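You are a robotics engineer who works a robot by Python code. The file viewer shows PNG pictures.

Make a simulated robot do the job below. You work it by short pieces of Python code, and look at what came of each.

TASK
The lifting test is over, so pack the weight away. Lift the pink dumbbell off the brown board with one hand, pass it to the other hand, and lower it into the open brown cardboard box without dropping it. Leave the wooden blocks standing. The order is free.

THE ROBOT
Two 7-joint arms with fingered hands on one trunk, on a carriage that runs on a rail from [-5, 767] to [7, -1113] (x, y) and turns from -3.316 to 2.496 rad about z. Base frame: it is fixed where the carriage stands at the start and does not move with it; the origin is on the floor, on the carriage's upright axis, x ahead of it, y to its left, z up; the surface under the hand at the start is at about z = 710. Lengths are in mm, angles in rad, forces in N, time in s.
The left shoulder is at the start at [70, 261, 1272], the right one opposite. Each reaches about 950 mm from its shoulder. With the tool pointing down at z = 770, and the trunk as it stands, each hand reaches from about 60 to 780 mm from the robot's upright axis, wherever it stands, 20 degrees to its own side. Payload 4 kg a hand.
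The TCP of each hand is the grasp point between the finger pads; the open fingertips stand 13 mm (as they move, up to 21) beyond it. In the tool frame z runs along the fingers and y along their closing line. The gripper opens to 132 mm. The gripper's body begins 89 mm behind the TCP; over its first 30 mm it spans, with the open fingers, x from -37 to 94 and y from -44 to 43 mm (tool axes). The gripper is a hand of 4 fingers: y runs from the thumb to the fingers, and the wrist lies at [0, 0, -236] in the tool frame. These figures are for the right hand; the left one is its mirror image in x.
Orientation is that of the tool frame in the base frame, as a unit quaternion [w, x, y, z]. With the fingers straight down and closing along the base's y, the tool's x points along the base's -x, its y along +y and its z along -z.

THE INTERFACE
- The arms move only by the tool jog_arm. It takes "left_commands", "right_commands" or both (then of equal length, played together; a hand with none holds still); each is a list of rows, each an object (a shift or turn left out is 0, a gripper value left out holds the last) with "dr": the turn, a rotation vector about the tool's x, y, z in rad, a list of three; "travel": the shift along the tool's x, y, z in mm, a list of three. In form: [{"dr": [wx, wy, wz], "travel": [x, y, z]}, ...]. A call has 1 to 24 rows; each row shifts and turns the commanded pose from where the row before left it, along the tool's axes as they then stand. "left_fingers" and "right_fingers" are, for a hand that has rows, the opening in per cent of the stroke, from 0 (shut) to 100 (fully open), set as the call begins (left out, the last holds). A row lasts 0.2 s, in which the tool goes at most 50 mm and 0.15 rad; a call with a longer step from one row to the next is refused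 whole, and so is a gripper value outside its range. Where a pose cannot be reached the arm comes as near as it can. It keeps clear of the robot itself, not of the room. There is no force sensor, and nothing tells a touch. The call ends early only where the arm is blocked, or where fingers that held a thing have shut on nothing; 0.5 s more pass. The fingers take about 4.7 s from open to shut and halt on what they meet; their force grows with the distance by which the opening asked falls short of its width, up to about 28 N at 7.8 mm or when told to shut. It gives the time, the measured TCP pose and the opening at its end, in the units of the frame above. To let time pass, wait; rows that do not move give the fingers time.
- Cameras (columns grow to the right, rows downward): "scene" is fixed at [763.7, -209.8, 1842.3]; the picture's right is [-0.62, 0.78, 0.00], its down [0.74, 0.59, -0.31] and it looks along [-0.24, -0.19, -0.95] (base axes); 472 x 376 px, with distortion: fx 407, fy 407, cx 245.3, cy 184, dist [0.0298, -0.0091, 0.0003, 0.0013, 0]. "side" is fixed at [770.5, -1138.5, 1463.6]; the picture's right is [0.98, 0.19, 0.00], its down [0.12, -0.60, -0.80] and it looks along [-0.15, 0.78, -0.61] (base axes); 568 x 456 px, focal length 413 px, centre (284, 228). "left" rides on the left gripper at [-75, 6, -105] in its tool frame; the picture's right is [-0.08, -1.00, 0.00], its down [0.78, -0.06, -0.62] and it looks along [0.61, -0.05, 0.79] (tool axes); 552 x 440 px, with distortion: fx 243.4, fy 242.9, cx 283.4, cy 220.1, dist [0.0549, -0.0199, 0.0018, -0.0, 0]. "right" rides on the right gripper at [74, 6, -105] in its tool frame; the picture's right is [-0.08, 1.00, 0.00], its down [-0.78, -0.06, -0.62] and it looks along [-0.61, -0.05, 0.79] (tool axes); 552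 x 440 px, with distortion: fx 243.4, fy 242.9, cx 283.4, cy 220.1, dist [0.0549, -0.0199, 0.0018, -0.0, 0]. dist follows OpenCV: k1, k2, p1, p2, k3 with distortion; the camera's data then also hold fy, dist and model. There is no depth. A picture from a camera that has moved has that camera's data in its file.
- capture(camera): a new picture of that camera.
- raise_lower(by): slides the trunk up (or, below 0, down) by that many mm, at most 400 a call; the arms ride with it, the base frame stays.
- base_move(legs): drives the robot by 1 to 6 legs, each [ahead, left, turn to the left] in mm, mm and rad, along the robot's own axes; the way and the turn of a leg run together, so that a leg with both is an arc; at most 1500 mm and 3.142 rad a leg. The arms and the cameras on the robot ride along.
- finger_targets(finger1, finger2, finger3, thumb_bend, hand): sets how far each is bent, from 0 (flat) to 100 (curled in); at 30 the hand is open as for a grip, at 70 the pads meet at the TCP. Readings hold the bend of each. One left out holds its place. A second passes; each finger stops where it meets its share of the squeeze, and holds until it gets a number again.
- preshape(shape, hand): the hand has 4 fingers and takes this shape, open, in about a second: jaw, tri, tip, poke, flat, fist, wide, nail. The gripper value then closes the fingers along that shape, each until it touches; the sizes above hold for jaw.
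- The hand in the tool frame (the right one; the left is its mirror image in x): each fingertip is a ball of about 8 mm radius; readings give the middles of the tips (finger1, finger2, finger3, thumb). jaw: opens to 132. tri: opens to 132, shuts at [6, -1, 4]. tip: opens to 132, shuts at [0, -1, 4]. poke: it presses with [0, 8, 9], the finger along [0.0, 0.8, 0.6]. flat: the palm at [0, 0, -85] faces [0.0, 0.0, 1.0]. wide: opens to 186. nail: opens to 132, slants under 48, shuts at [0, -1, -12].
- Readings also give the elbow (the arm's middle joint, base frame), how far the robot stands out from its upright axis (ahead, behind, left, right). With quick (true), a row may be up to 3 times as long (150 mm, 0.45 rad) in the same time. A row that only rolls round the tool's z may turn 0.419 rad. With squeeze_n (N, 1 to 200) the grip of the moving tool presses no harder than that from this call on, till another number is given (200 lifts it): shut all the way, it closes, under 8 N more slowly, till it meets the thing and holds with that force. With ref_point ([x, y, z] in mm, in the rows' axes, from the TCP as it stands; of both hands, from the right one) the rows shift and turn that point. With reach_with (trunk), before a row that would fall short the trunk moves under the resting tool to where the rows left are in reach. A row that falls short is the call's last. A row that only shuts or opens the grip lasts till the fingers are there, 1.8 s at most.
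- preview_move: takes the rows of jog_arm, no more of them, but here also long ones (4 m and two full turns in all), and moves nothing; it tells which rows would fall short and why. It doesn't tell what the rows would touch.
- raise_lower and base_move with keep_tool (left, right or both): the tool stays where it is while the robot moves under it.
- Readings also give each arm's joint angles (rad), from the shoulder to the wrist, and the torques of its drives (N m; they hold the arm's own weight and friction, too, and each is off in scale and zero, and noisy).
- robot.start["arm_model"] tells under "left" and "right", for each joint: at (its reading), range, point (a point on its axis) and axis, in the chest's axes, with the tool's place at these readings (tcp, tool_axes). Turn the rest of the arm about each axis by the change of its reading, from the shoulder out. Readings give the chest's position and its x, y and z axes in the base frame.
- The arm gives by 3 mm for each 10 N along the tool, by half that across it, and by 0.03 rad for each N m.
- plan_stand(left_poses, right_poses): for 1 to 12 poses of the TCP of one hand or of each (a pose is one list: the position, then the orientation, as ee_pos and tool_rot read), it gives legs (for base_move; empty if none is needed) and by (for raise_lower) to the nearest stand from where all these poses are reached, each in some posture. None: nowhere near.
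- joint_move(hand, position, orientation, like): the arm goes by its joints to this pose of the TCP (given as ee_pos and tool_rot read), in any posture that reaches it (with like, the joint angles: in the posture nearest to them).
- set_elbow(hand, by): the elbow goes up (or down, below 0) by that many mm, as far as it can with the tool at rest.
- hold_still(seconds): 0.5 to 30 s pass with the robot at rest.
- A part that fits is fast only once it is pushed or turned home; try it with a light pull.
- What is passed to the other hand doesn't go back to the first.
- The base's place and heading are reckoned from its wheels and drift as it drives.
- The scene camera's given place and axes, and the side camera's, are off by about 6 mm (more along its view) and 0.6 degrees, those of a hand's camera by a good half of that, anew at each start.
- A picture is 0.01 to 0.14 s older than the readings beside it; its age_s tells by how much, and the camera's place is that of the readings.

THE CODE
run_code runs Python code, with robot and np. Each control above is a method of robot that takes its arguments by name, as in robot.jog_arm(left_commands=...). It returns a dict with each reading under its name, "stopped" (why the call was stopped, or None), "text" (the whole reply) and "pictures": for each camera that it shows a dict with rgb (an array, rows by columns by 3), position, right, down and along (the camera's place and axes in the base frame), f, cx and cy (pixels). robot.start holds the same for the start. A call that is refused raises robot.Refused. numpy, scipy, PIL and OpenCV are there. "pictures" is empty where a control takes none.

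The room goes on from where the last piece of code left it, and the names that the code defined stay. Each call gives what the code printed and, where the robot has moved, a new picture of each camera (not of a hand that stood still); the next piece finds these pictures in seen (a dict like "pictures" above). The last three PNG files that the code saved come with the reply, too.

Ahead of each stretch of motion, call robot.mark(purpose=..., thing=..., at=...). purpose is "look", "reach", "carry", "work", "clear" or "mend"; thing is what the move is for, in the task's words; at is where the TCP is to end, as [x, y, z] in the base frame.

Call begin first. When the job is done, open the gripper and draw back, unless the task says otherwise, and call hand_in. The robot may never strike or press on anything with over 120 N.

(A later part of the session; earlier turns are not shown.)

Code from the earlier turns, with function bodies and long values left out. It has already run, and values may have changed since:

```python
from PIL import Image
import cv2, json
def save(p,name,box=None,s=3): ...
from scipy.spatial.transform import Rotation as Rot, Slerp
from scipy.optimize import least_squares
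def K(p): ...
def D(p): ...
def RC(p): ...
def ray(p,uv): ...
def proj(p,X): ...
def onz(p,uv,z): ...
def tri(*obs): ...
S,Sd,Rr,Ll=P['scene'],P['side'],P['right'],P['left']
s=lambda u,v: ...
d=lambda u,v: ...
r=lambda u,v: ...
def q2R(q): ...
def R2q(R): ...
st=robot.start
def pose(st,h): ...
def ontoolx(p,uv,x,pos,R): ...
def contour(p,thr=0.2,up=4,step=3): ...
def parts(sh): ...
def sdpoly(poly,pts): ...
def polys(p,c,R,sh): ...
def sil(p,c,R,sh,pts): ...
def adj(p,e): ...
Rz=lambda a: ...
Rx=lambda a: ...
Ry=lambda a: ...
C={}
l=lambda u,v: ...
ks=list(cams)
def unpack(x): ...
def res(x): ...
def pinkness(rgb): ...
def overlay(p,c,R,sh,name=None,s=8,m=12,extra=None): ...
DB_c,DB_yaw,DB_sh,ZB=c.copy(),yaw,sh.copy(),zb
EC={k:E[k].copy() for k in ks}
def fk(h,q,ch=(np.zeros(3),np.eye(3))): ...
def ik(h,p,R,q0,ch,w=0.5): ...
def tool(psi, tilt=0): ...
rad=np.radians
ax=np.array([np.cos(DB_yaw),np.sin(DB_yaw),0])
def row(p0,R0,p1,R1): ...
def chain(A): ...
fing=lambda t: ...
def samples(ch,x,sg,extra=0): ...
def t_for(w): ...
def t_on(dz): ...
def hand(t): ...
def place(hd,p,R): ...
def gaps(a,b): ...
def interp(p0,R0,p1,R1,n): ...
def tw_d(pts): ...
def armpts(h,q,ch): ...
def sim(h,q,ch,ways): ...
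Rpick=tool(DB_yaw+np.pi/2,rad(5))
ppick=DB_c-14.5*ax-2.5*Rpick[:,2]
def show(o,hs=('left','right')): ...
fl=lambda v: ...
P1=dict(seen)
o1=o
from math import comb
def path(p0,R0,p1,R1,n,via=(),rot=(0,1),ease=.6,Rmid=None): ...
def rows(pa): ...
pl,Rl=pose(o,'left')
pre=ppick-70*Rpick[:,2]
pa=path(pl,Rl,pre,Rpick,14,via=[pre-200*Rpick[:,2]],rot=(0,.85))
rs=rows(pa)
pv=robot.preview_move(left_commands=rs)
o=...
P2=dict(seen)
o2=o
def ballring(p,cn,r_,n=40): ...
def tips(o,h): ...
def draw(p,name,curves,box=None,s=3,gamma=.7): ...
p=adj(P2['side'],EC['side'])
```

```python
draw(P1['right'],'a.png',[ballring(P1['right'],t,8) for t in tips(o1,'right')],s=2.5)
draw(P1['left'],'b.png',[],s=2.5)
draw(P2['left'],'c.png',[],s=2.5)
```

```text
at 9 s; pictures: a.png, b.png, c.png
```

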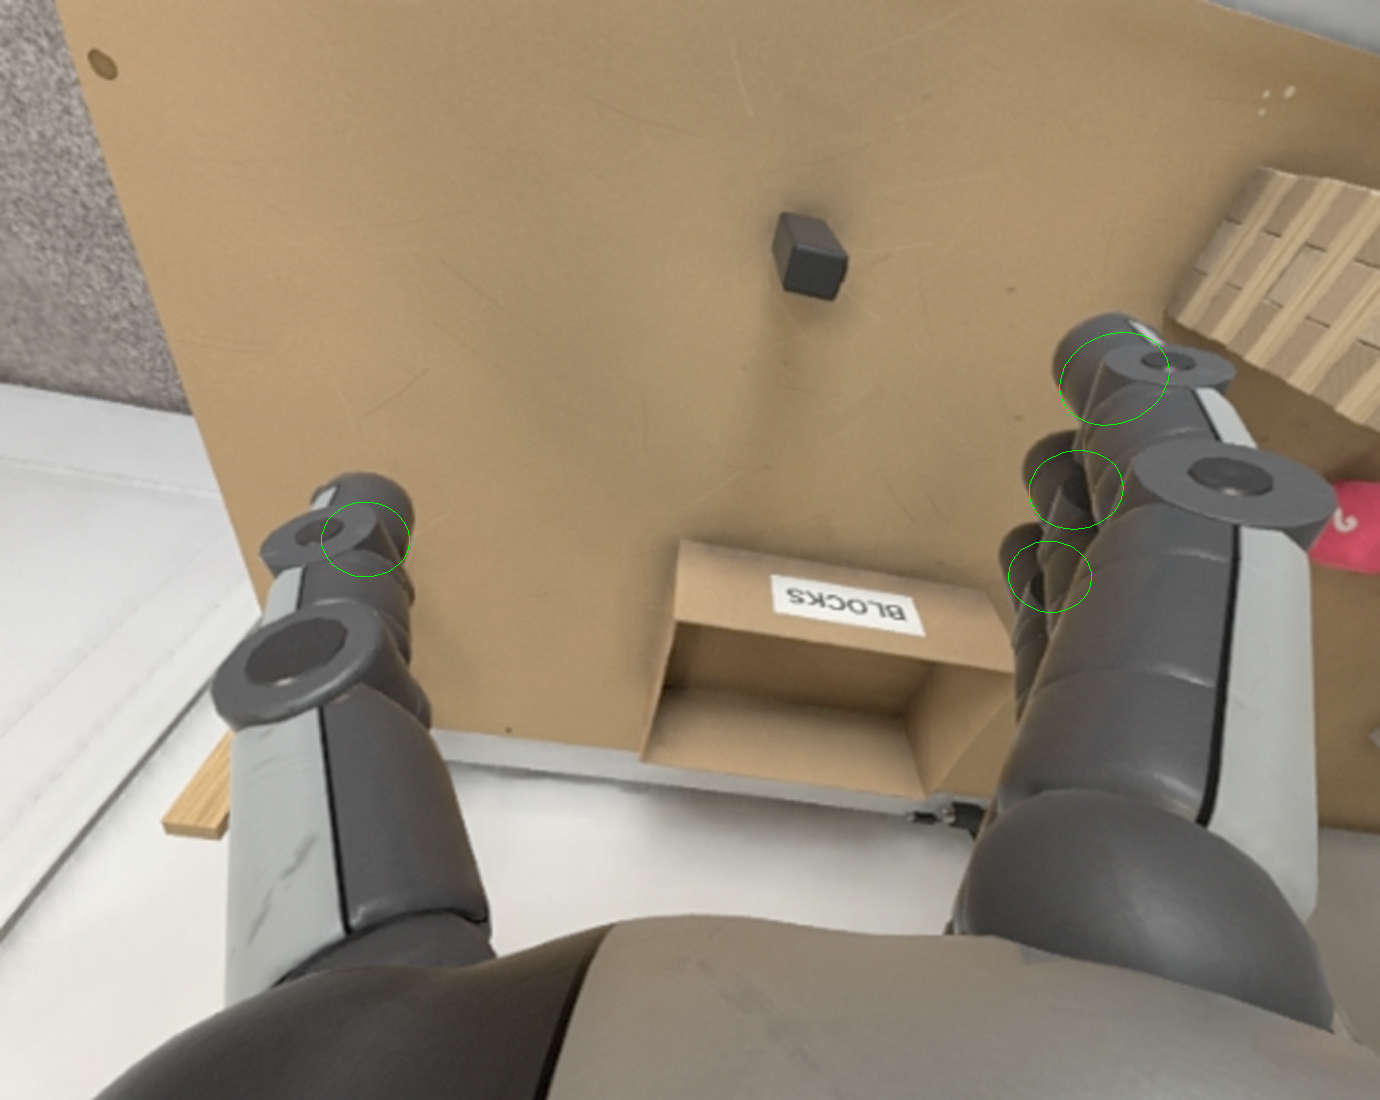

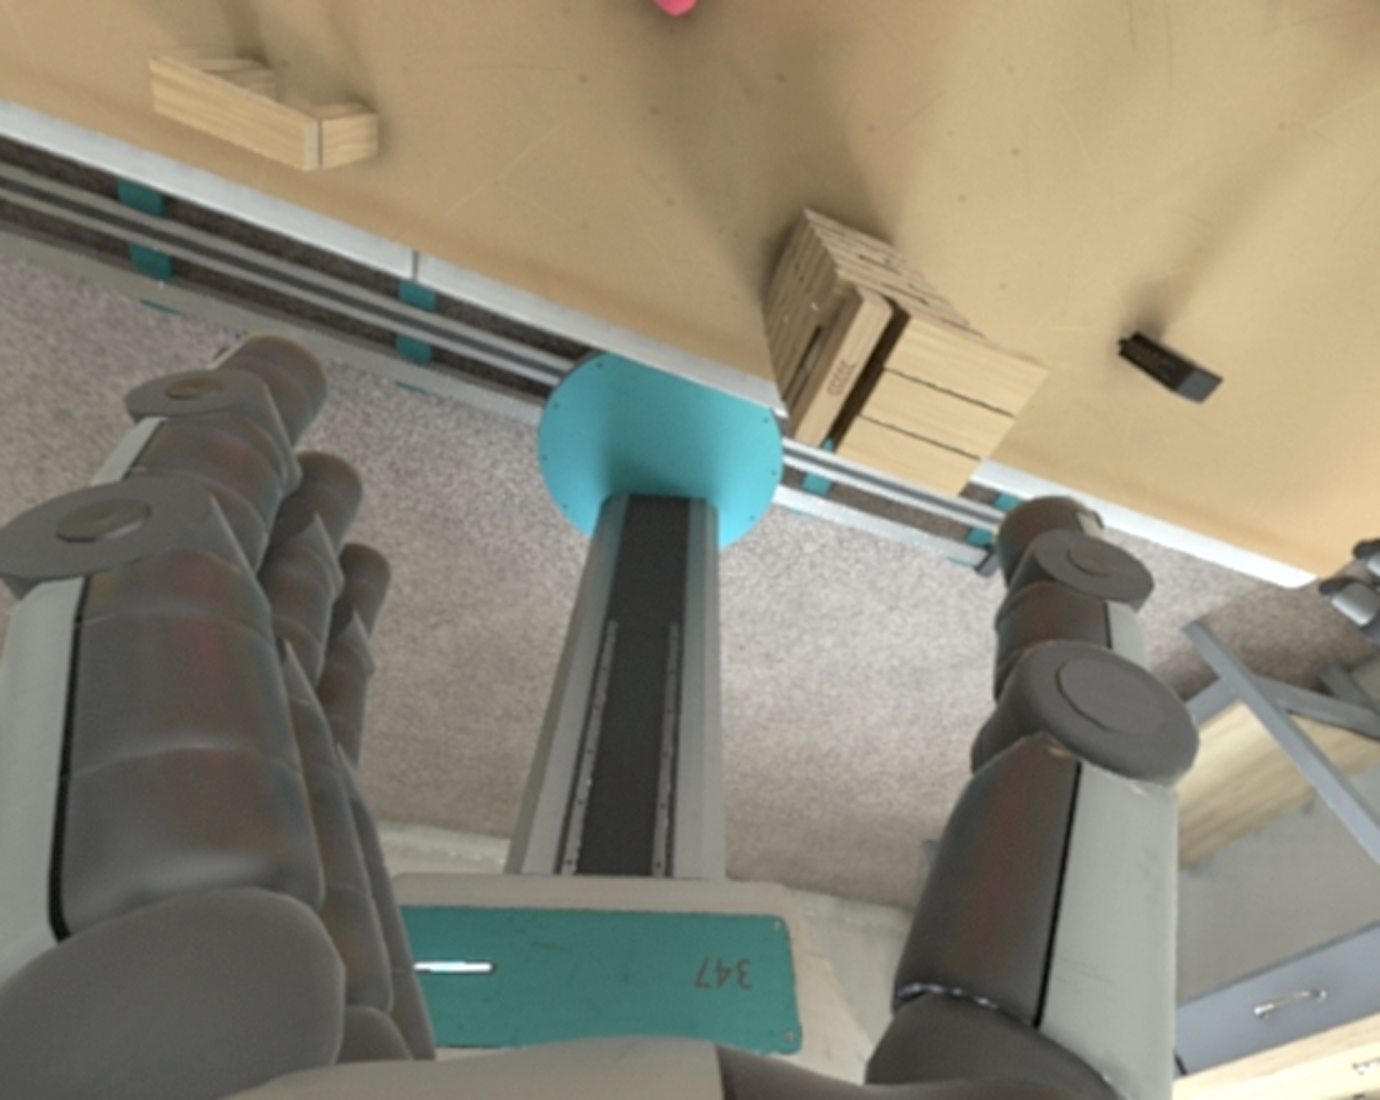

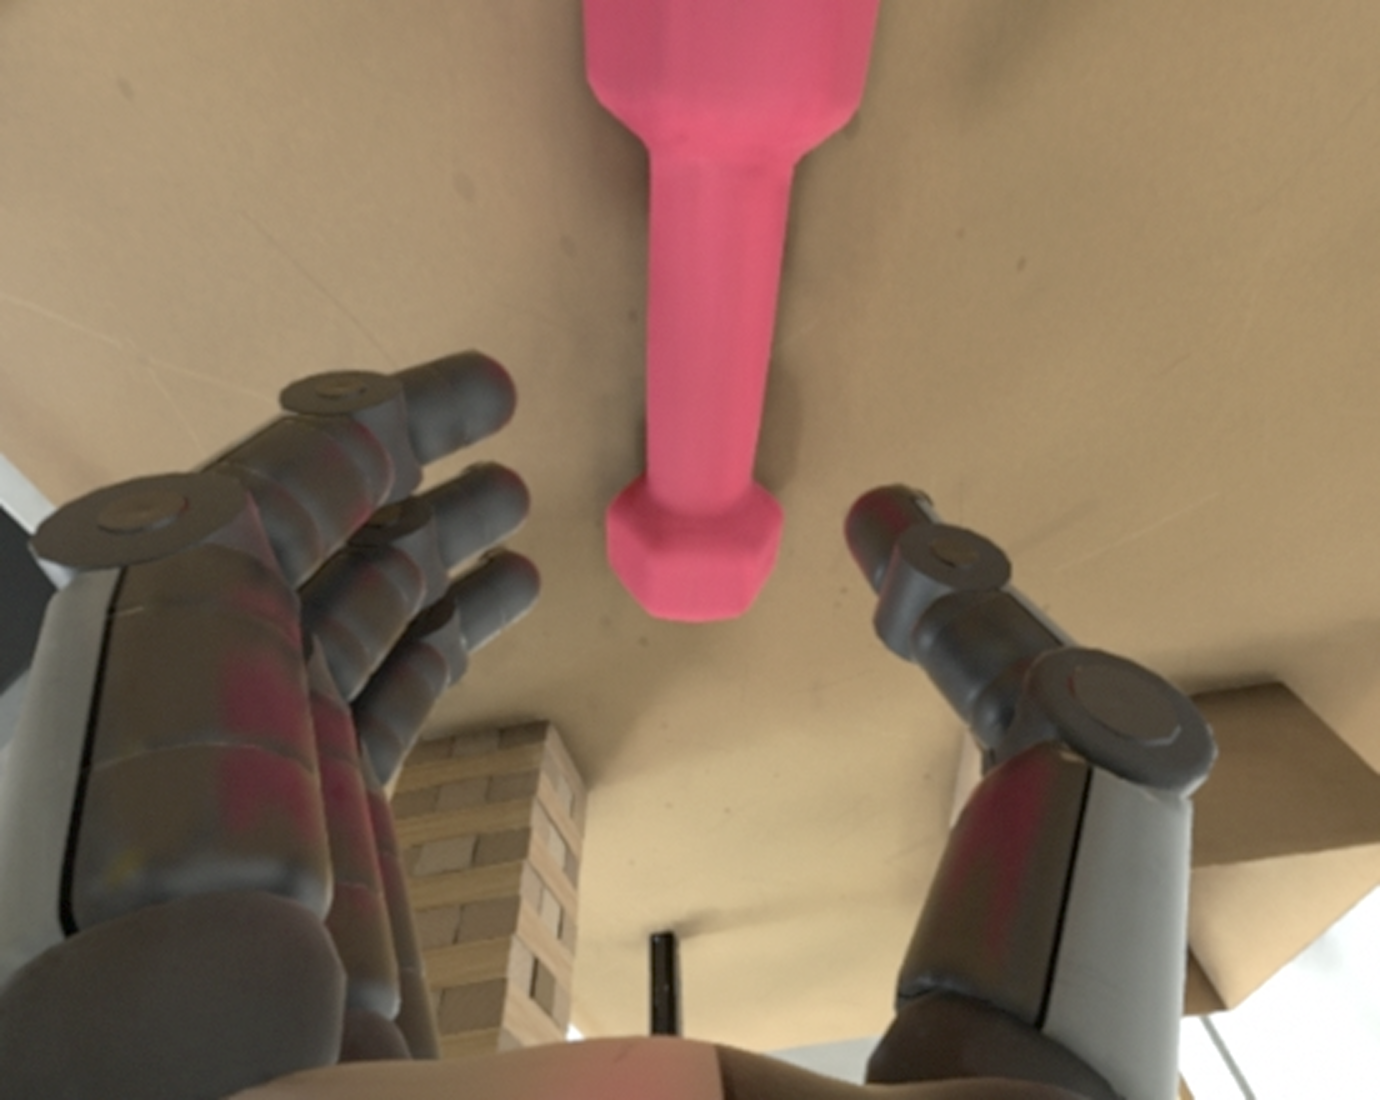

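```python
VW={'s':('scene',S,None,0,3),'d':('side',Sd,None,0,2.5),'r':('right',Rr,st,0,2.5),'l':('left',Ll,st,0,2.5),'r1':('right',P1['right'],o1,1,2.5),'l1':('left',P1['left'],o1,1,2.5),'l2':('left',P2['left'],o2,1,2.5)}
F={'rimNL':(0,dict(s=(532,694),d=(792,731),r=(680,641))),
'rimFL':(0,dict(s=(401,851),d=(982,756),r=(695,749),r1=(923,796))),
'rimFR':(0,dict(s=(197,668),d=(991,1022),r=(465,758),r1=(641,762),l2=(1228,1010))),
'rimNR':(0,dict(s=(327,533),d=(748,982),r1=(675,620))),
'boxb':(1,dict(s=(545,712),r=(682,577),r1=(985,591))),
'boxb2':(1,dict(d=(748,1045),r1=(680,540))),
'tw1':(0,dict(s=(656,436),d=(531,618),r=(555,519),l1=(1047,368))),
'tw2':(0,dict(s=(709,375),d=(444,608),r=(512,378),l1=(953,499))),
'twb1':(1,dict(s=(748,575),l1=(806,209),l2=(548,722))),
'twb2':(1,dict(r=(730,249),l=(1139,287))),
'twb3':(1,dict(d=(489,757),r=(627,256),r1=(1263,168))),
'twb4':(1,dict(d=(562,765),r1=(1170,315),l2=(585,783))),
'corner':(1,dict(s=(1340,866),d=(610,430),l=(479,302))),
'seam':(1,dict(s=(1038,636),r=(1143,111),l=(834,330),l1=(415,250))),
'white':(1,dict(r=(607,209),d=(456,765),r1=(1289,92))),
'dot':(1,dict(s=(286,231),r1=(103,65))),'dot2':(1,dict(s=(54,695),r1=(508,730))),
'sp1':(1,dict(s=(705+41.9*3,645+5.2*3),l=(825+1095/3.2,315/3.2),l1=(781,78),l2=(643,641))),
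'sp2':(1,dict(s=(705+55*3,645+15*3),l1=(583,78),l=(825+535/3.2,503/3.2)))}
F.pop('sp2')
TIPS=[('l2',0,(567,478)),('l2',1,(589,600)),('l2',2,(607,702)),('l2',3,(1066,634)),('l',0,(335,458)),('l',1,(385,590)),('l',2,(425,690)),('l',3,(1255,645)),
      ('r',0,(1108*1.2,361*1.2)),('r',1,(1069*1.2,472*1.2)),('r',2,(1040*1.2,560*1.2)),('r',3,(364*1.2,516*1.2))]
C2={'s':C['scene'],'d':C['side'],'r':C['right'],'l':C['left']}
pts=contour(P2['left'],thr=.55,step=12);C2['l2']=pts[abs(sil(P2['left'],DB_c,Rz(DB_yaw),DB_sh,pts))<10]
pts=contour(P1['left'],thr=.55,step=6);C2['l1']=pts[abs(sil(P1['left'],DB_c,Rz(DB_yaw),DB_sh,pts))<8]
B0=np.array([1,-452,0.])
def mount(p,o_,h,e):
    R=pose(o_,h)[1];return adj(p,np.r_[R@e[:3],R@e[3:]])
def drift(p,dv):
    return adj(p,np.r_[Rz(dv[2])@(p['position']-B0)+B0+[dv[0],dv[1],0]-p['position'],0,0,dv[2]])
sc6=np.array([1,1,1,1e-3,1e-3,1e-3]);hv=['r','l','r1','l1','l2']
def un2(x): return x[:3],x[3],x[4:11],{k:x[11+6*i:17+6*i]*sc6 for i,k in enumerate(ks)},x[35],x[36:39]*[1,1,1e-3],{k:x[39+6*i:45+6*i]*sc6 for i,k in enumerate(hv)},x[69:].reshape(-1,3)
def res2(x,rep=False):
    c,yaw,sh,E,zb,dv,N,X=un2(x);cc={};out=[];cm={}
    for v,(k,p,o_,dr_,_) in VW.items():
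        if o_ is None: cc[v]=adj(p,E[k])
        else:
            cm[v]=mount(p,o_,k,E[k]);q=adj(cm[v],N[v]);cc[v]=drift(q,dv) if dr_ else q
            out+= [N[v][:3]/.7,N[v][3:]/.0015]
    for k in ks:
        sg=(4.5,.007) if k in('scene','side') else (2.5,.004);out+=[E[k][:3]/sg[0],E[k][3:]/sg[1]]
    out.append(dv/[2,5,.005])
    for v in C2: out.append(sil(cc[v],c,Rz(yaw),sh,C2[v])/1.5)
    for (n,(ob,obs)),Xi in zip(F.items(),X):
        for v,uv in obs.items():
            e=proj(cc[v],Xi)[0]-(np.array(uv)/VW[v][4]-.5);out.append(e/.6)
            if rep and np.abs(e).max()>1: print(n,v,e)
        if ob: out.append([(Xi[2]-zb)/.5])
    for v,i,uv in TIPS:
        e=proj(cm[v],tips(VW[v][2],VW[v][0])[i])[0]-(np.array(uv)/3-.5);out.append(e/4)
        if rep: print('tip',v,i,e)
    out.append([(c[2]-((sh[3]-5)*.866+5)-zb)/.5])
    return np.concatenate(out)
X0=np.array([tri(*[(VW[v][1],np.array(uv)/VW[v][4]-.5) for v,uv in obs.items()])[0] for ob,obs in F.values()])
sol2=least_squares(res2,np.r_[DB_c,DB_yaw,DB_sh,np.zeros(24),ZB,np.zeros(33),X0.ravel()],loss='soft_l1',max_nfev=25,x_scale='jac')
c,yaw,sh,E,zb,dv,N,X=un2(sol2.x);res2(sol2.x,True)
print(c,np.degrees(yaw),sh,zb,'drift',dv,np.sqrt(np.mean(sol2.fun**2)))
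for k in ks: print(k,E[k][:3],np.degrees(E[k][3:]))
toR=lambda P_:(np.array(P_)-B0-[dv[0],dv[1],0])@Rz(dv[2])+B0
for n,Xi in zip(F,X): print(n,toR(Xi))
print('dumbbell in readings frame',toR(c),np.degrees(yaw-dv[2]),N['l2'])
```

```text
rimFR r [-0.459  1.639]
rimNR s [ 0.053 -1.777]
tw1 r [1.08  0.164]
tw2 s [ 0.828 -1.433]
twb4 l2 [0.105 1.668]
seam l [1.692 0.382]
white d [ 0.463 -2.069]
sp1 s [-27.889  -2.565]
tip l2 0 [ 8.079 -3.346]
tip l2 1 [ 8.325 -0.143]
tip l2 2 [7.486 0.424]
tip l2 3 [6.13  1.145]
tip l 0 [5.71 3.61]
tip l 1 [4.349 3.451]
tip l 2 [2.93  3.715]
tip l 3 [4.17  4.522]
tip r 0 [-4.211  1.728]
tip r 1 [-3.118  1.167]
tip r 2 [-1.496  0.46 ]
tip r 3 [1.025 1.601]
[ 603.851 -239.789  737.53 ] 77.5409977328502 [85.987 44.312 16.754 30.089 11.186  7.296 22.621] 710.2670764489644 drift [0.742 1.878 0.001] 1.4693501457065545
scene [ 1.635 -5.266  1.214] [-0.285 -0.1    0.264]
side [-0.751  0.287 -0.054] [ 0.104  0.173 -0.144]
right [-1.494  0.621 -2.039] [ 0.142 -0.157 -0.216]
left [ 1.43  -1.704  4.858] [-0.014  0.338  0.03 ]
rimNL [ 716.707 -493.131  795.654]
rimFL [ 883.071 -492.733  792.345]
rimFR [ 883.469 -738.478  794.581]
rimNR [ 717.895 -740.857  795.954]
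boxb [ 716.003 -493.448  710.326]
boxb2 [ 718.275 -741.001  710.279]
tw1 [ 497.935 -525.987  916.983]
tw2 [ 422.922 -527.291  918.818]
twb1 [ 494.718 -430.802  708.68 ]
twb2 [ 424.779 -430.623  710.311]
twb3 [ 423.481 -499.907  710.384]
twb4 [ 496.33  -494.866  709.658]
corner [371.588 148.512 710.187]
seam [ 370.57  -178.855  710.095]
white [ 394.546 -510.071  710.147]
dot [  502.9   -1053.178   710.264]
dot2 [ 991.199 -864.467  710.165]
sp1 [ 554.09  -383.287  710.347]
dumbbell in readings frame [ 603.372 -242.42   737.53 ] 77.46938263087637 [ 0.742  1.104 -0.796  0.002  0.    -0.   ]
at 9 s; pictures: none, as the robot has not moved
```

```python
EM={k:E[k].copy() for k in ks};DV=dv.copy();SH=sh.copy();BOX={n:toR(Xi) for n,Xi in zip(F,X)}
DBr=np.array([602.0,-243.0,738.0])
ppick=DBr-14*ax+2*Rpick[:,2]
pl,Rl=pose(o,'left')
rs=rows(path(pl,Rl,ppick,Rpick,5,via=[ppick-35*Rpick[:,2]]))
robot.mark(purpose='reach',thing='pink dumbbell',at=fl(ppick))
o=robot.jog_arm(left_commands=rs);show(o,['left']);print(ppick)
p=mount(o['pictures']['left'] if 'left' in o['pictures'] else robot.capture(camera='left')['pictures']['left'],o,'left',EM['left'])
draw(p,'a.png',[ballring(p,t,8) for t in tips(o,'left')]+polys(p,DBr,Rz(DB_yaw),SH),s=2.5)
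```

```text
max step 19.1 mm 0.001 rad
stopped None t 10.2 base [1.1, -452.3, 0.288] chest [2.7, -453.9, 1181.4]
left
  ee_pos=[599.9, -256.2, 736.9]
  tool_rot=[0.026, -0.624, 0.78, -0.032]
  grip_width=65.9
  bend=[50.0, 50.0, 50.0, 49.0]
  fingertips=[[-23.5, 40.0, 5.1], [0.0, 39.5, 4.6], [24.0, 39.6, 4.8], [1.1, -42.4, 3.7]]
  joint angles=[1.309, 0.148, -1.738, 0.955, -1.7, 1.176, 0.344]
  joint torques=[23.32, 0.49, 6.16, 1.12, 0.7, -0.36, -0.04]
  elbow=[331.9, -57.2, 1076.8]
[ 599.13  -256.704  736.008]
at 10 s; pictures: scene, left, side, a.png
```

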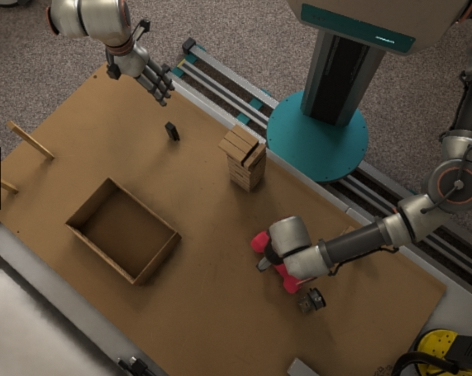

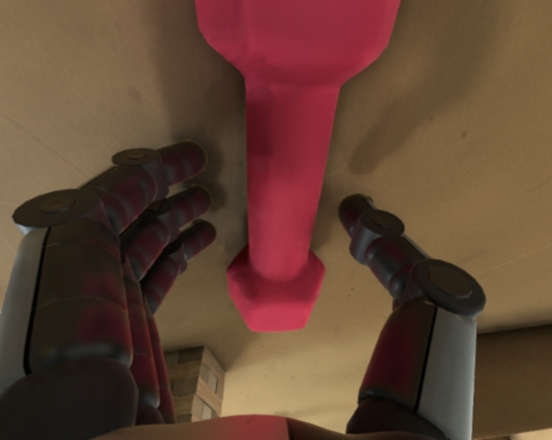

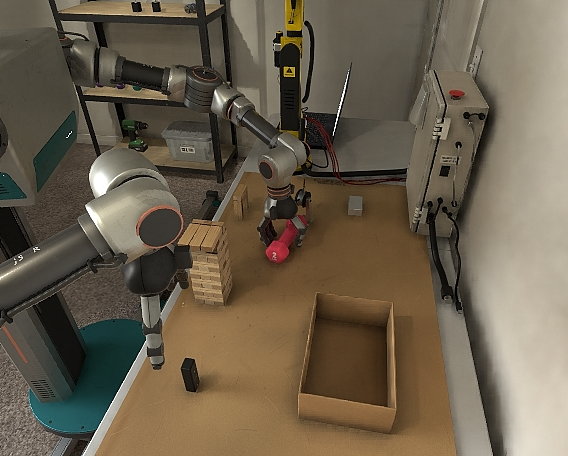

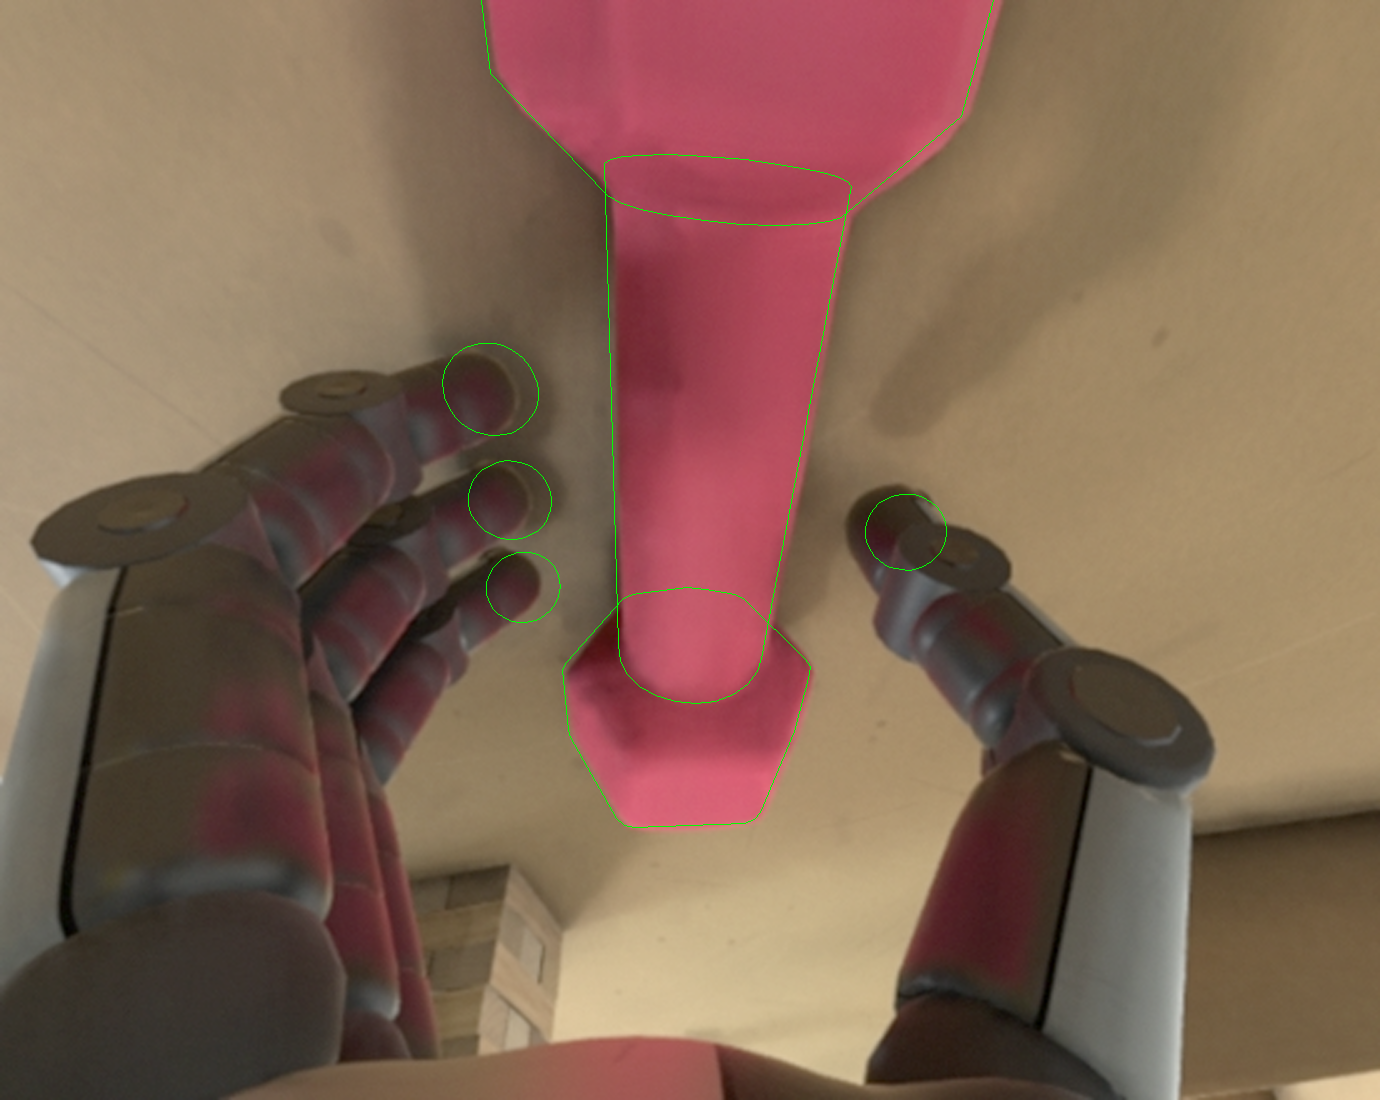

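```python
o3=o;P3=dict(seen)
Z=dict(travel=[0,0,0],dr=[0,0,0])
o=robot.jog_arm(left_commands=[Z],left_fingers=0);show(o,['left']);print(o['text'][:300])
def cam(o,k):
    p=robot.capture(camera=k)['pictures'][k]
    if k in('left','right'): return mount(p,o,k,EM[k])
    q=adj(p,EM[k]);return adj(q,np.r_[toR(q['position'])-q['position'],0,0,-DV[2]])
p=cam(o,'left')
draw(p,'a.png',[ballring(p,t,8) for t in tips(o,'left')]+polys(p,DBr,Rz(DB_yaw),SH),s=2.5)
p=cam(o,'side');draw(p,'b.png',[ballring(p,t,8) for t in tips(o,'left')],box=(235,170,335,275),s=9)
```

```text
stopped None t 12.9 base [1.1, -452.4, 0.288] chest [3.0, -453.8, 1181.3]
left
  ee_pos=[600.4, -255.9, 736.5]
  tool_rot=[0.026, -0.624, 0.78, -0.032]
  grip_width=26.7
  bend=[64.0, 64.0, 64.0, 60.0]
  fingertips=[[-23.1, 18.3, 4.9], [0.1, 17.3, 5.4], [23.0, 17.0, 5.1], [0.4, -26.6, 3.0]]
  joint angles=[1.309, 0.148, -1.738, 0.953, -1.7, 1.176, 0.344]
  joint torques=[25.58, -0.17, 7.32, 0.5, 0.94, -0.09, -0.09]
  elbow=[331.9, -57.2, 1076.8]
time_s: 12.9
left_ee_pos: [600.4, -255.9, 736.5]
left_tool_rot: [0.026, -0.624, 0.78, -0.032]
left_grip_width: 26.7
left_shape: jaw
left_bend: [64.0, 64.0, 64.0, 60.0]
left_fingertips: [[-23.1, 18.3, 4.9], [0.1, 17.3, 5.4], [23.0, 17.0, 5.1], [0.4, -26.6, 3.0]]
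left_joint angles: [1.309, 0.148, -1.7
at 13 s; pictures: scene, left, side, a.png, b.png
```

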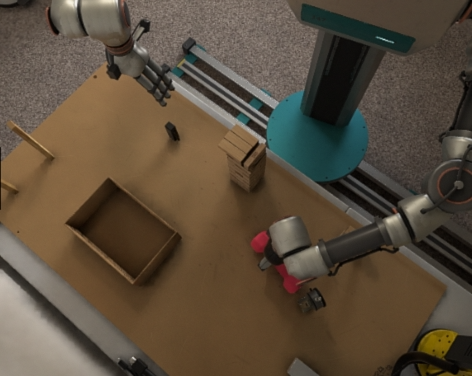

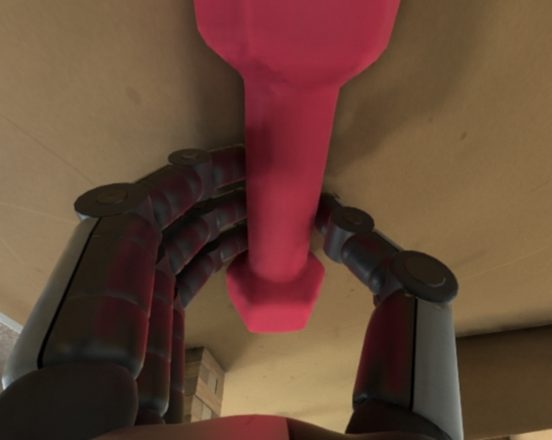

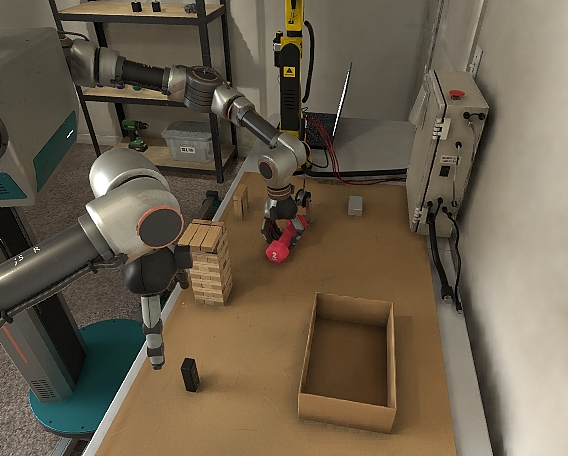

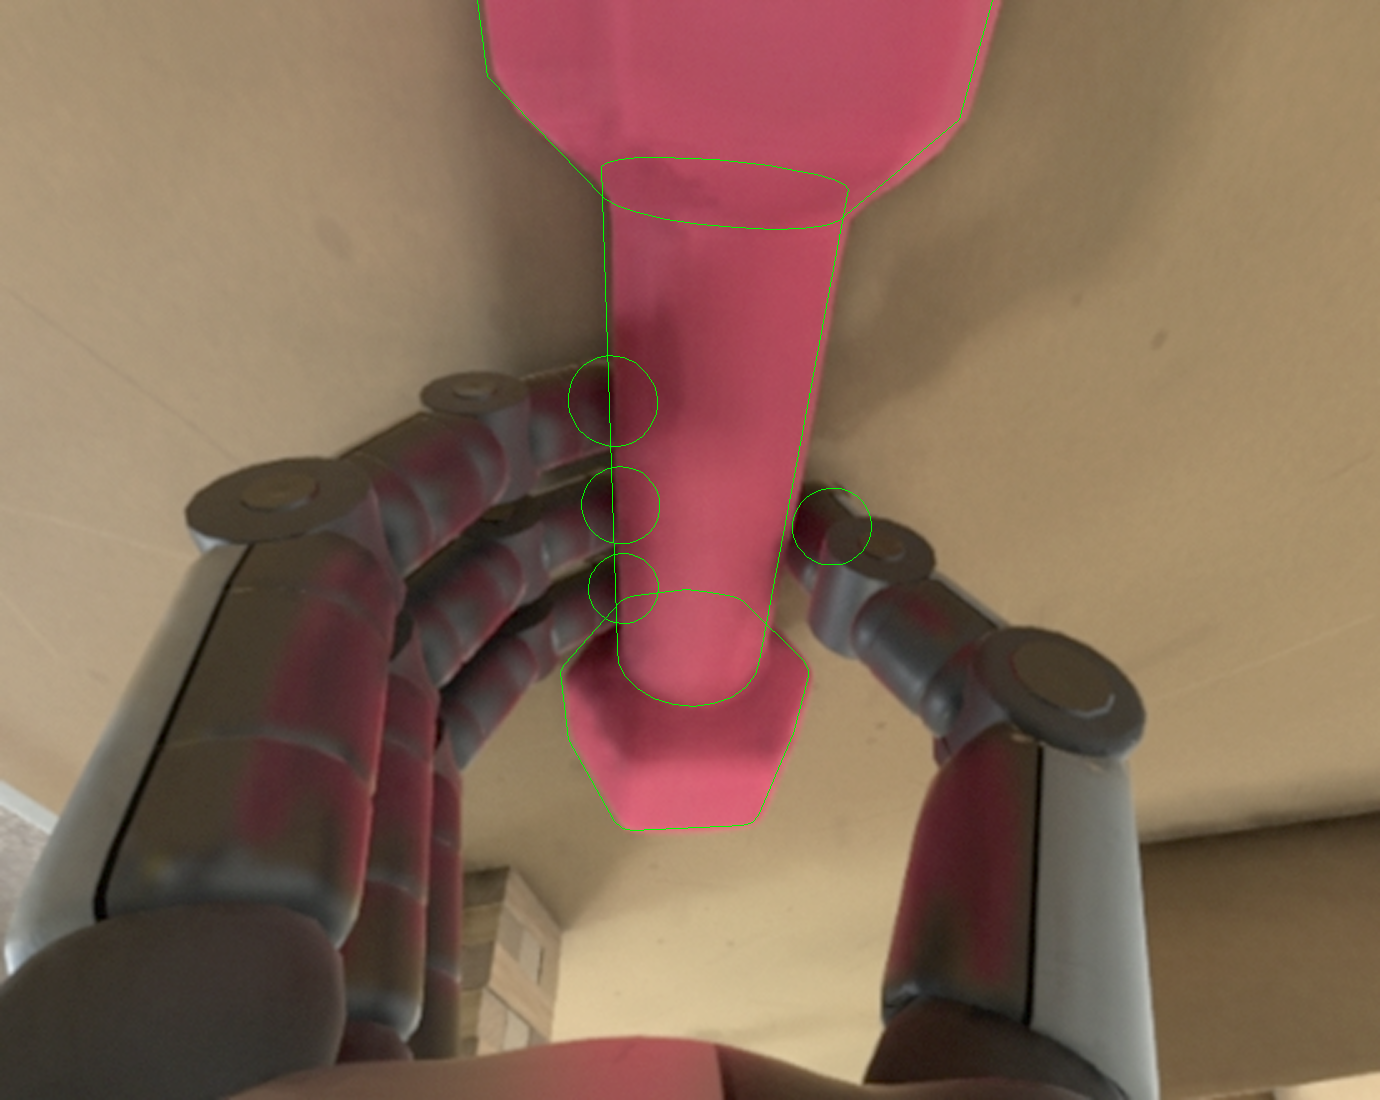

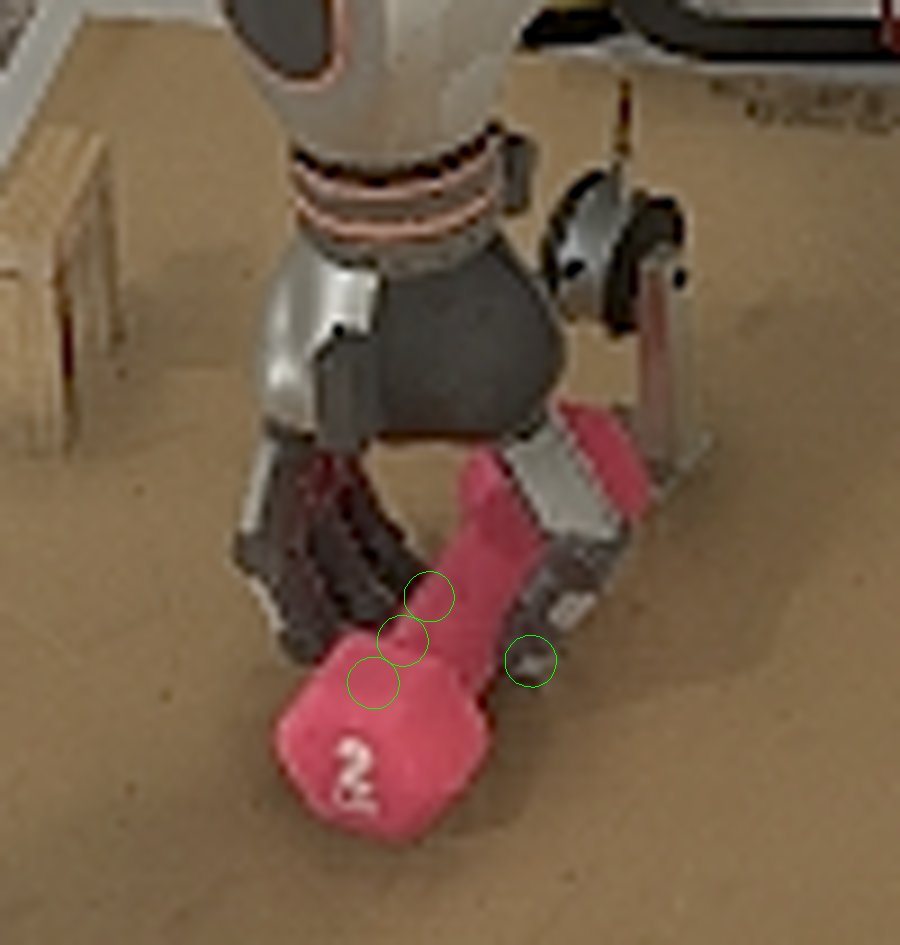

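```python
def inhand(o,h,x0,rgbp=None,lim=8):
    p=rgbp or cam(o,h);ph,Rh=pose(o,h);pts=contour(p,thr=.55,step=10)
    f=lambda x,pts:sil(p,ph+Rh@x[:3],Rh@Rot.from_rotvec(x[3:]).as_matrix(),SH,pts)
    x=np.array(x0,float)
    for lm in(lim*3,lim,2.5):
        q=pts[abs(f(x,pts))<lm];so=least_squares(lambda y:np.r_[f(y,q),(y[3]-x0[3])*10],x,loss='soft_l1',x_scale='jac');x=so.x
    print(h,'in hand',x[:3],np.degrees(x[3:]),'rms %.2f'%np.sqrt(np.mean(so.fun**2)),len(q),len(pts))
    return x,p
xin0,_=inhand(o,'left',[-14,0,-2,rad(-5),0,0])
pl,Rl=pose(o,'left');o4=o
robot.mark(purpose='carry',thing='pink dumbbell',at=[550,-280,1000])
o=robot.jog_arm(left_commands=rows(path(pl,Rl,pl+[-3,-6,55],Rl,6,via=[pl+[0,0,30]],ease=.9)));show(o,['left'])
xin,p=inhand(o,'left',xin0)
def dbpose(o,h,x):
    ph,Rh=pose(o,h);return ph+Rh@x[:3],Rh@Rot.from_rotvec(x[3:]).as_matrix()
draw(p,'a.png',polys(p,*dbpose(o,'left',xin),SH),s=2)
```

```text
left in hand [-12.479   0.11   -1.54 ] [-4.592  0.069 -0.205] rms 0.63 285 552
max step 13.6 mm 0.000 rad
stopped None t 15.3 base [1.1, -452.3, 0.288] chest [3.2, -454.0, 1181.1]
left
  ee_pos=[597.6, -262.4, 791.9]
  tool_rot=[0.025, -0.624, 0.78, -0.033]
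  grip_width=26.3
  bend=[64.0, 64.0, 64.0, 60.0]
  fingertips=[[-23.1, 18.6, 5.7], [0.1, 17.3, 5.4], [23.0, 17.0, 5.1], [0.4, -26.6, 3.0]]
  joint angles=[1.391, 0.178, -1.714, 1.059, -1.674, 1.253, 0.401]
  joint torques=[28.18, -0.04, 9.09, 0.45, 1.08, -0.32, 0.01]
  elbow=[337.1, -44.8, 1108.6]
left in hand [-13.338   0.733  -0.877] [-3.731  2.085 -0.106] rms 0.69 287 439
at 15 s; pictures: scene, left, side, a.png
```

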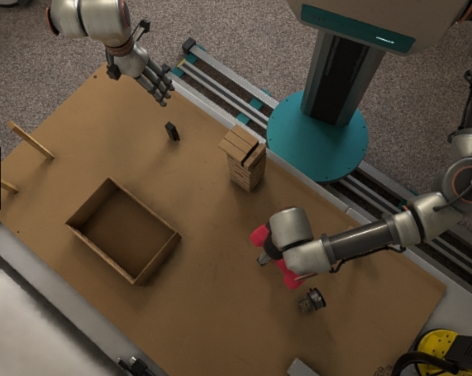

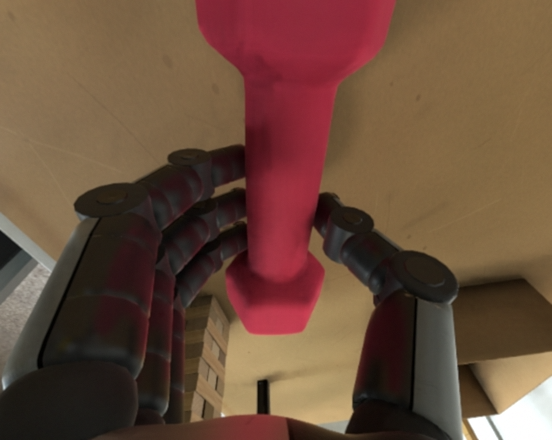

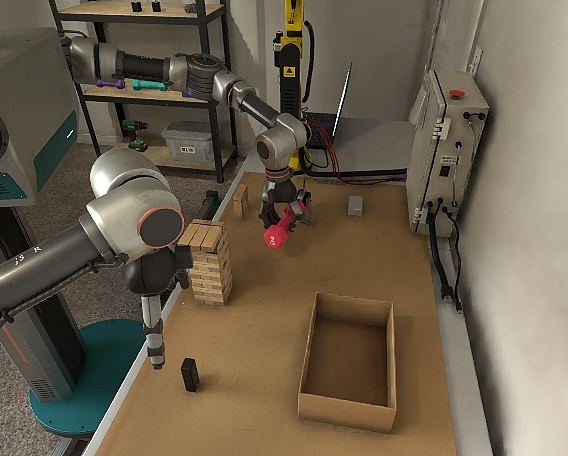

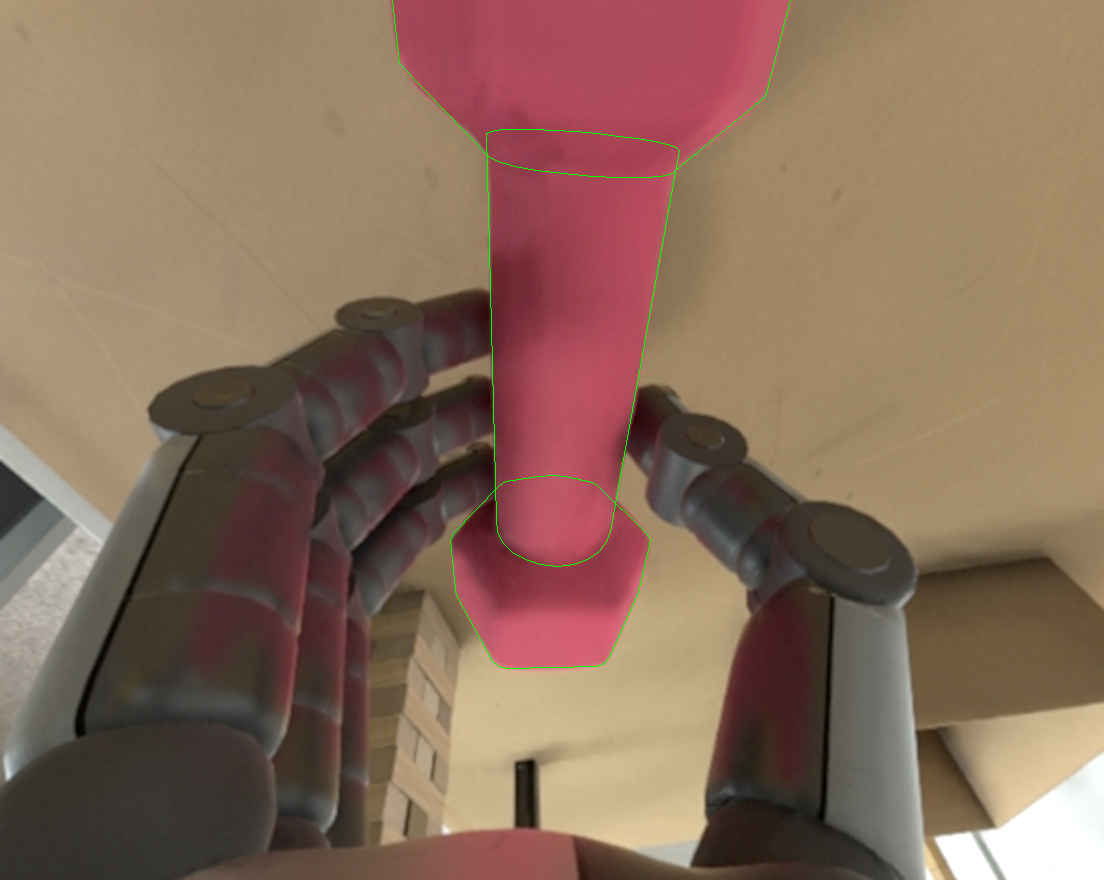

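```python
pl,Rl=pose(o,'left');p=cam(o,'left')
jj=lambda uv,x:ontoolx(p,(uv[0]/2.5-.5,uv[1]/2.5-.5),x,pl,Rl)[1:]+[-3,0]
CH={'closed':(np.array([[28,-88],jj((280,492),-33),jj((473,390),-32),[17.6,5.3]]),np.array([[-26,-88],jj((1063,675),-11),jj((880,545),-10),[-26.6,3]])),
    'half':(np.array([[28,-88],jj((145,513),-33),jj((341,388),-32),[39.7,5]]),np.array([[-26,-88],jj((1122,700),-11),jj((953,550),-10),[-42.4,3.7]]))}
for k,v in CH.items(): print(k,v[0].round().tolist(),v[1].round().tolist())
def hand2(k,k2=None,u=0):
    f,t=CH[k]
    if k2: f=f*(1-u)+CH[k2][0]*u;t=t*(1-u)+CH[k2][1]*u
    return dict(f=np.vstack([samples(f,x,1) for x in(-23,0,23)]),t=samples(t,0,1,.7),p=np.array([[x,y,-95,10] for x in np.linspace(-30,30,7) for y in np.linspace(-36,36,9)]))
for phi in(95,90,85,80,75):
    RL=tool(np.pi/2,rad(phi/2));RR=tool(-np.pi/2,rad(phi/2))
    for dzr in(-1,-4):
        pL=np.array([-13,0,0])-RL@[0,-3,-1];pR=np.array([15,0,0])-RR@[0,-2,dzr]
        g=gaps(place(hand2('closed'),pL,RL),place(hand2('closed'),pR,RR));g2=gaps(place(hand2('closed'),pL,RL),place(hand2('half','closed',.25),pR,RR));g3=gaps(place(hand2('half','closed',.25),pL,RL),place(hand2('closed'),pR,RR))
        print(phi,dzr,{k:g[k] for k in('ff','tt','ft','tf','pp')},{k:g2[k] for k in('ff','ft','pt','tp')},{k:g3[k] for k in('tf','tp')})
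PSI=rad(90);PHI=rad(84)
RL=tool(PSI,rad(38));RR=tool(PSI+np.pi,PHI-rad(38));Hc=np.array([570,-270,985.])
pLh=Hc-RL@xin[:3];pRh=Hc+15*RR[:,0];preR=pRh-100*RR[:,2]
pr,Rr_=pose(o,'right');ch=(np.array(o['chest position']),np.array(o['chest axes']).T);print(ch)
n=24
paL=path(pl,Rl,pLh,RL,n,via=[pl+[-5,-8,150]],rot=(.15,1),ease=.6)
Rm=[tool(rad(106.5)+(PSI+np.pi-rad(106.5))*u,(PHI-rad(38))*u**2) for u in np.linspace(0,1,9)[1:-1]]
paR=path(pr,Rr_,preR,RR,n,via=[[560,-700,1050],preR-110*RR[:,2]+[15,-40,-50]],ease=.3)
rsL,rsR=rows(paL),rows(paR)
def simpath(h,pa,every=3):
    q=np.array(o[h+'_joint angles'])
    for i,(p_,R_) in enumerate(pa):
        q,e=ik(h,p_,R_,q,ch)
        if i%every==0 or i==len(pa)-1: print(h,i,p_.round(),R_[:,2].round(2),'err %.1f tower %.0f'%(e,tw_d(armpts(h,q,ch))),q.round(2),fk(h,q,ch)[2][3].round())
simpath('left',paL);simpath('right',paR)
print(robot.preview_move(left_commands=rsL,right_commands=rsR)['text'])
```

```text
closed [[28.0, -88.0], [45.0, -43.0], [34.0, -12.0], [18.0, 5.0]] [[-26.0, -88.0], [-51.0, -44.0], [-33.0, -16.0], [-27.0, 3.0]]
half [[28.0, -88.0], [55.0, -48.0], [52.0, -15.0], [40.0, 5.0]] [[-26.0, -88.0], [-57.0, -48.0], [-46.0, -16.0], [-42.0, 4.0]]
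95 -1 {'ff': 2.6, 'tt': 5.6, 'ft': 18.2, 'tf': 16.8, 'pp': 73.4} {'ff': 15.7, 'ft': 24.3, 'pt': 26.7, 'tp': 30.3} {'tf': 23.0, 'tp': 27.2}
95 -4 {'ff': 0.5, 'tt': 5.5, 'ft': 16.2, 'tf': 18.7, 'pp': 71.2} {'ff': 14.6, 'ft': 21.5, 'pt': 25.4, 'tp': 27.4} {'tf': 23.8, 'tp': 24.4}
90 -1 {'ff': 4.2, 'tt': 5.5, 'ft': 16.5, 'tf': 15.1, 'pp': 65.6} {'ff': 17.6, 'ft': 21.2, 'pt': 21.1, 'tp': 25.5} {'tf': 20.0, 'tp': 21.8}
90 -4 {'ff': 2.2, 'tt': 5.4, 'ft': 14.2, 'tf': 17.0, 'pp': 63.5} {'ff': 16.4, 'ft': 18.3, 'pt': 20.3, 'tp': 22.6} {'tf': 20.8, 'tp': 18.9}
85 -1 {'ff': 5.7, 'tt': 5.3, 'ft': 14.6, 'tf': 13.3, 'pp': 57.6} {'ff': 19.4, 'ft': 18.0, 'pt': 16.2, 'tp': 21.3} {'tf': 16.9, 'tp': 16.9}
85 -4 {'ff': 3.8, 'tt': 5.3, 'ft': 12.2, 'tf': 15.2, 'pp': 55.6} {'ff': 18.3, 'ft': 15.1, 'pt': 15.9, 'tp': 18.3} {'tf': 17.7, 'tp': 14.0}
80 -1 {'ff': 7.2, 'tt': 5.2, 'ft': 12.6, 'tf': 11.4, 'pp': 49.6} {'ff': 21.2, 'ft': 14.8, 'pt': 12.0, 'tp': 17.8} {'tf': 13.8, 'tp': 12.9}
80 -4 {'ff': 5.4, 'tt': 5.2, 'ft': 10.1, 'tf': 13.3, 'pp': 47.6} {'ff': 20.1, 'ft': 11.9, 'pt': 12.4, 'tp': 14.8} {'tf': 14.6, 'tp': 9.9}
75 -1 {'ff': 8.7, 'tt': 5.1, 'ft': 10.6, 'tf': 9.4, 'pp': 41.3} {'ff': 23.0, 'ft': 11.7, 'pt': 9.0, 'tp': 15.2} {'tf': 10.7, 'tp': 10.0}
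75 -4 {'ff': 7.0, 'tt': 5.1, 'ft': 8.0, 'tf': 11.4, 'pp': 39.5} {'ff': 21.9, 'ft': 8.7, 'pt': 9.9, 'tp': 12.3} {'tf': 11.6, 'tp': 7.1}
(array([   3.2, -454. , 1181.1]), array([[ 0.959, -0.284,  0.001],
       [ 0.284,  0.959,  0.   ],
       [-0.001, -0.   ,  1.   ]]))
max step 12.2 mm 0.095 rad
max step 24.8 mm 0.140 rad
left 0 [ 598. -262.  792.] [ 0.08 -0.02 -1.  ] err 0.0 tower 180 [ 1.39  0.18 -1.71  1.06 -1.67  1.25  0.4 ] [ 336.  -46. 1110.]
left 3 [ 597. -264.  813.] [ 0.08 -0.02 -1.  ] err 0.0 tower 179 [ 1.42  0.19 -1.7   1.09 -1.66  1.28  0.42] [ 337.  -42. 1122.]
left 6 [ 595. -265.  844.] [ 0.1  -0.05 -0.99] err 0.0 tower 179 [ 1.46  0.22 -1.68  1.15 -1.64  1.3   0.38] [ 334.  -30. 1137.]
left 9 [ 591. -267.  880.] [ 0.14 -0.16 -0.98] err 0.0 tower 175 [ 1.48  0.31 -1.62  1.26 -1.59  1.26  0.15] [ 320.   -0. 1145.]
left 12 [ 585. -269.  915.] [ 0.16 -0.29 -0.95] err 0.0 tower 171 [ 1.47  0.39 -1.55  1.33 -1.52  1.23 -0.14] [ 304.   25. 1145.]
left 15 [ 577. -270.  944.] [ 0.14 -0.41 -0.9 ] err 0.0 tower 168 [ 1.44  0.45 -1.47  1.35 -1.42  1.23 -0.46] [ 291.   42. 1137.]
left 18 [ 569. -271.  965.] [ 0.09 -0.51 -0.85] err 0.0 tower 168 [ 1.4   0.47 -1.4   1.34 -1.32  1.26 -0.75] [ 284.   49. 1128.]
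left 21 [ 562. -271.  978.] [ 0.04 -0.58 -0.81] err 0.0 tower 169 [ 1.37  0.48 -1.35  1.31 -1.25  1.31 -0.98] [ 281.   51. 1119.]
left 24 [ 557. -271.  985.] [ 0.   -0.62 -0.79] err 0.0 tower 170 [ 1.35  0.48 -1.32  1.29 -1.21  1.34 -1.12] [ 280.   50. 1114.]
right 0 [ 511. -761.  972.] [-0. -0. -1.] err 0.0 tower 237 [ 0.61  1.41 -0.44  2.01 -1.61  1.79  2.08] [  311. -1017.  1138.]
right 3 [ 525. -738.  994.] [ 0.11  0.03 -0.99] err 0.0 tower 221 [ 0.69  1.36 -0.42  2.05 -1.66  1.8   1.88] [  324. -1008.  1129.]
right 6 [ 541. -699. 1016.] [ 0.22  0.1  -0.97] err 0.0 tower 197 [ 0.78  1.27 -0.42  2.08 -1.7   1.8   1.63] [ 347. -992. 1114.]
right 9 [ 558. -642. 1037.] [ 0.31  0.22 -0.93] err 0.0 tower 169 [ 0.87  1.15 -0.44  2.1  -1.75  1.76  1.35] [ 377. -964. 1096.]
right 12 [ 572. -573. 1052.] [ 0.34  0.37 -0.87] err 0.0 tower 153 [ 0.93  1.01 -0.48  2.08 -1.79  1.68  1.02] [ 409. -928. 1079.]
right 15 [ 582. -501. 1061.] [ 0.31  0.51 -0.8 ] err 0.0 tower 159 [ 0.97  0.87 -0.54  2.01 -1.81  1.58  0.66] [ 436. -885. 1062.]
right 18 [ 587. -434. 1064.] [ 0.22  0.63 -0.75] err 0.0 tower 164 [ 1.    0.74 -0.59  1.9  -1.79  1.48  0.27] [ 457. -841. 1048.]
right 21 [ 588. -381. 1061.] [ 0.11  0.69 -0.71] err 0.0 tower 166 [ 1.02  0.63 -0.64  1.77 -1.74  1.43 -0.11] [ 470. -800. 1038.]
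right 24 [ 585. -342. 1054.] [-0.    0.72 -0.69] err 0.0 tower 173 [ 1.03  0.53 -0.68  1.66 -1.69  1.42 -0.44] [ 478. -765. 1033.]
every row is in reach
left fingertips at the last pose, as now bent (base frame): [[578.0, -260.0, 969.0], [555.0, -259.0, 969.0], [532.0, -259.0, 969.0], [555.0, -292.0, 998.0]]
right fingertips at the last pose, as now bent (base frame): [[608.0, -391.0, 999.0], [585.0, -390.0, 999.0], [562.0, -390.0, 999.0], [585.0, -288.0, 1107.0]]
at 15 s; pictures: scene, side
```

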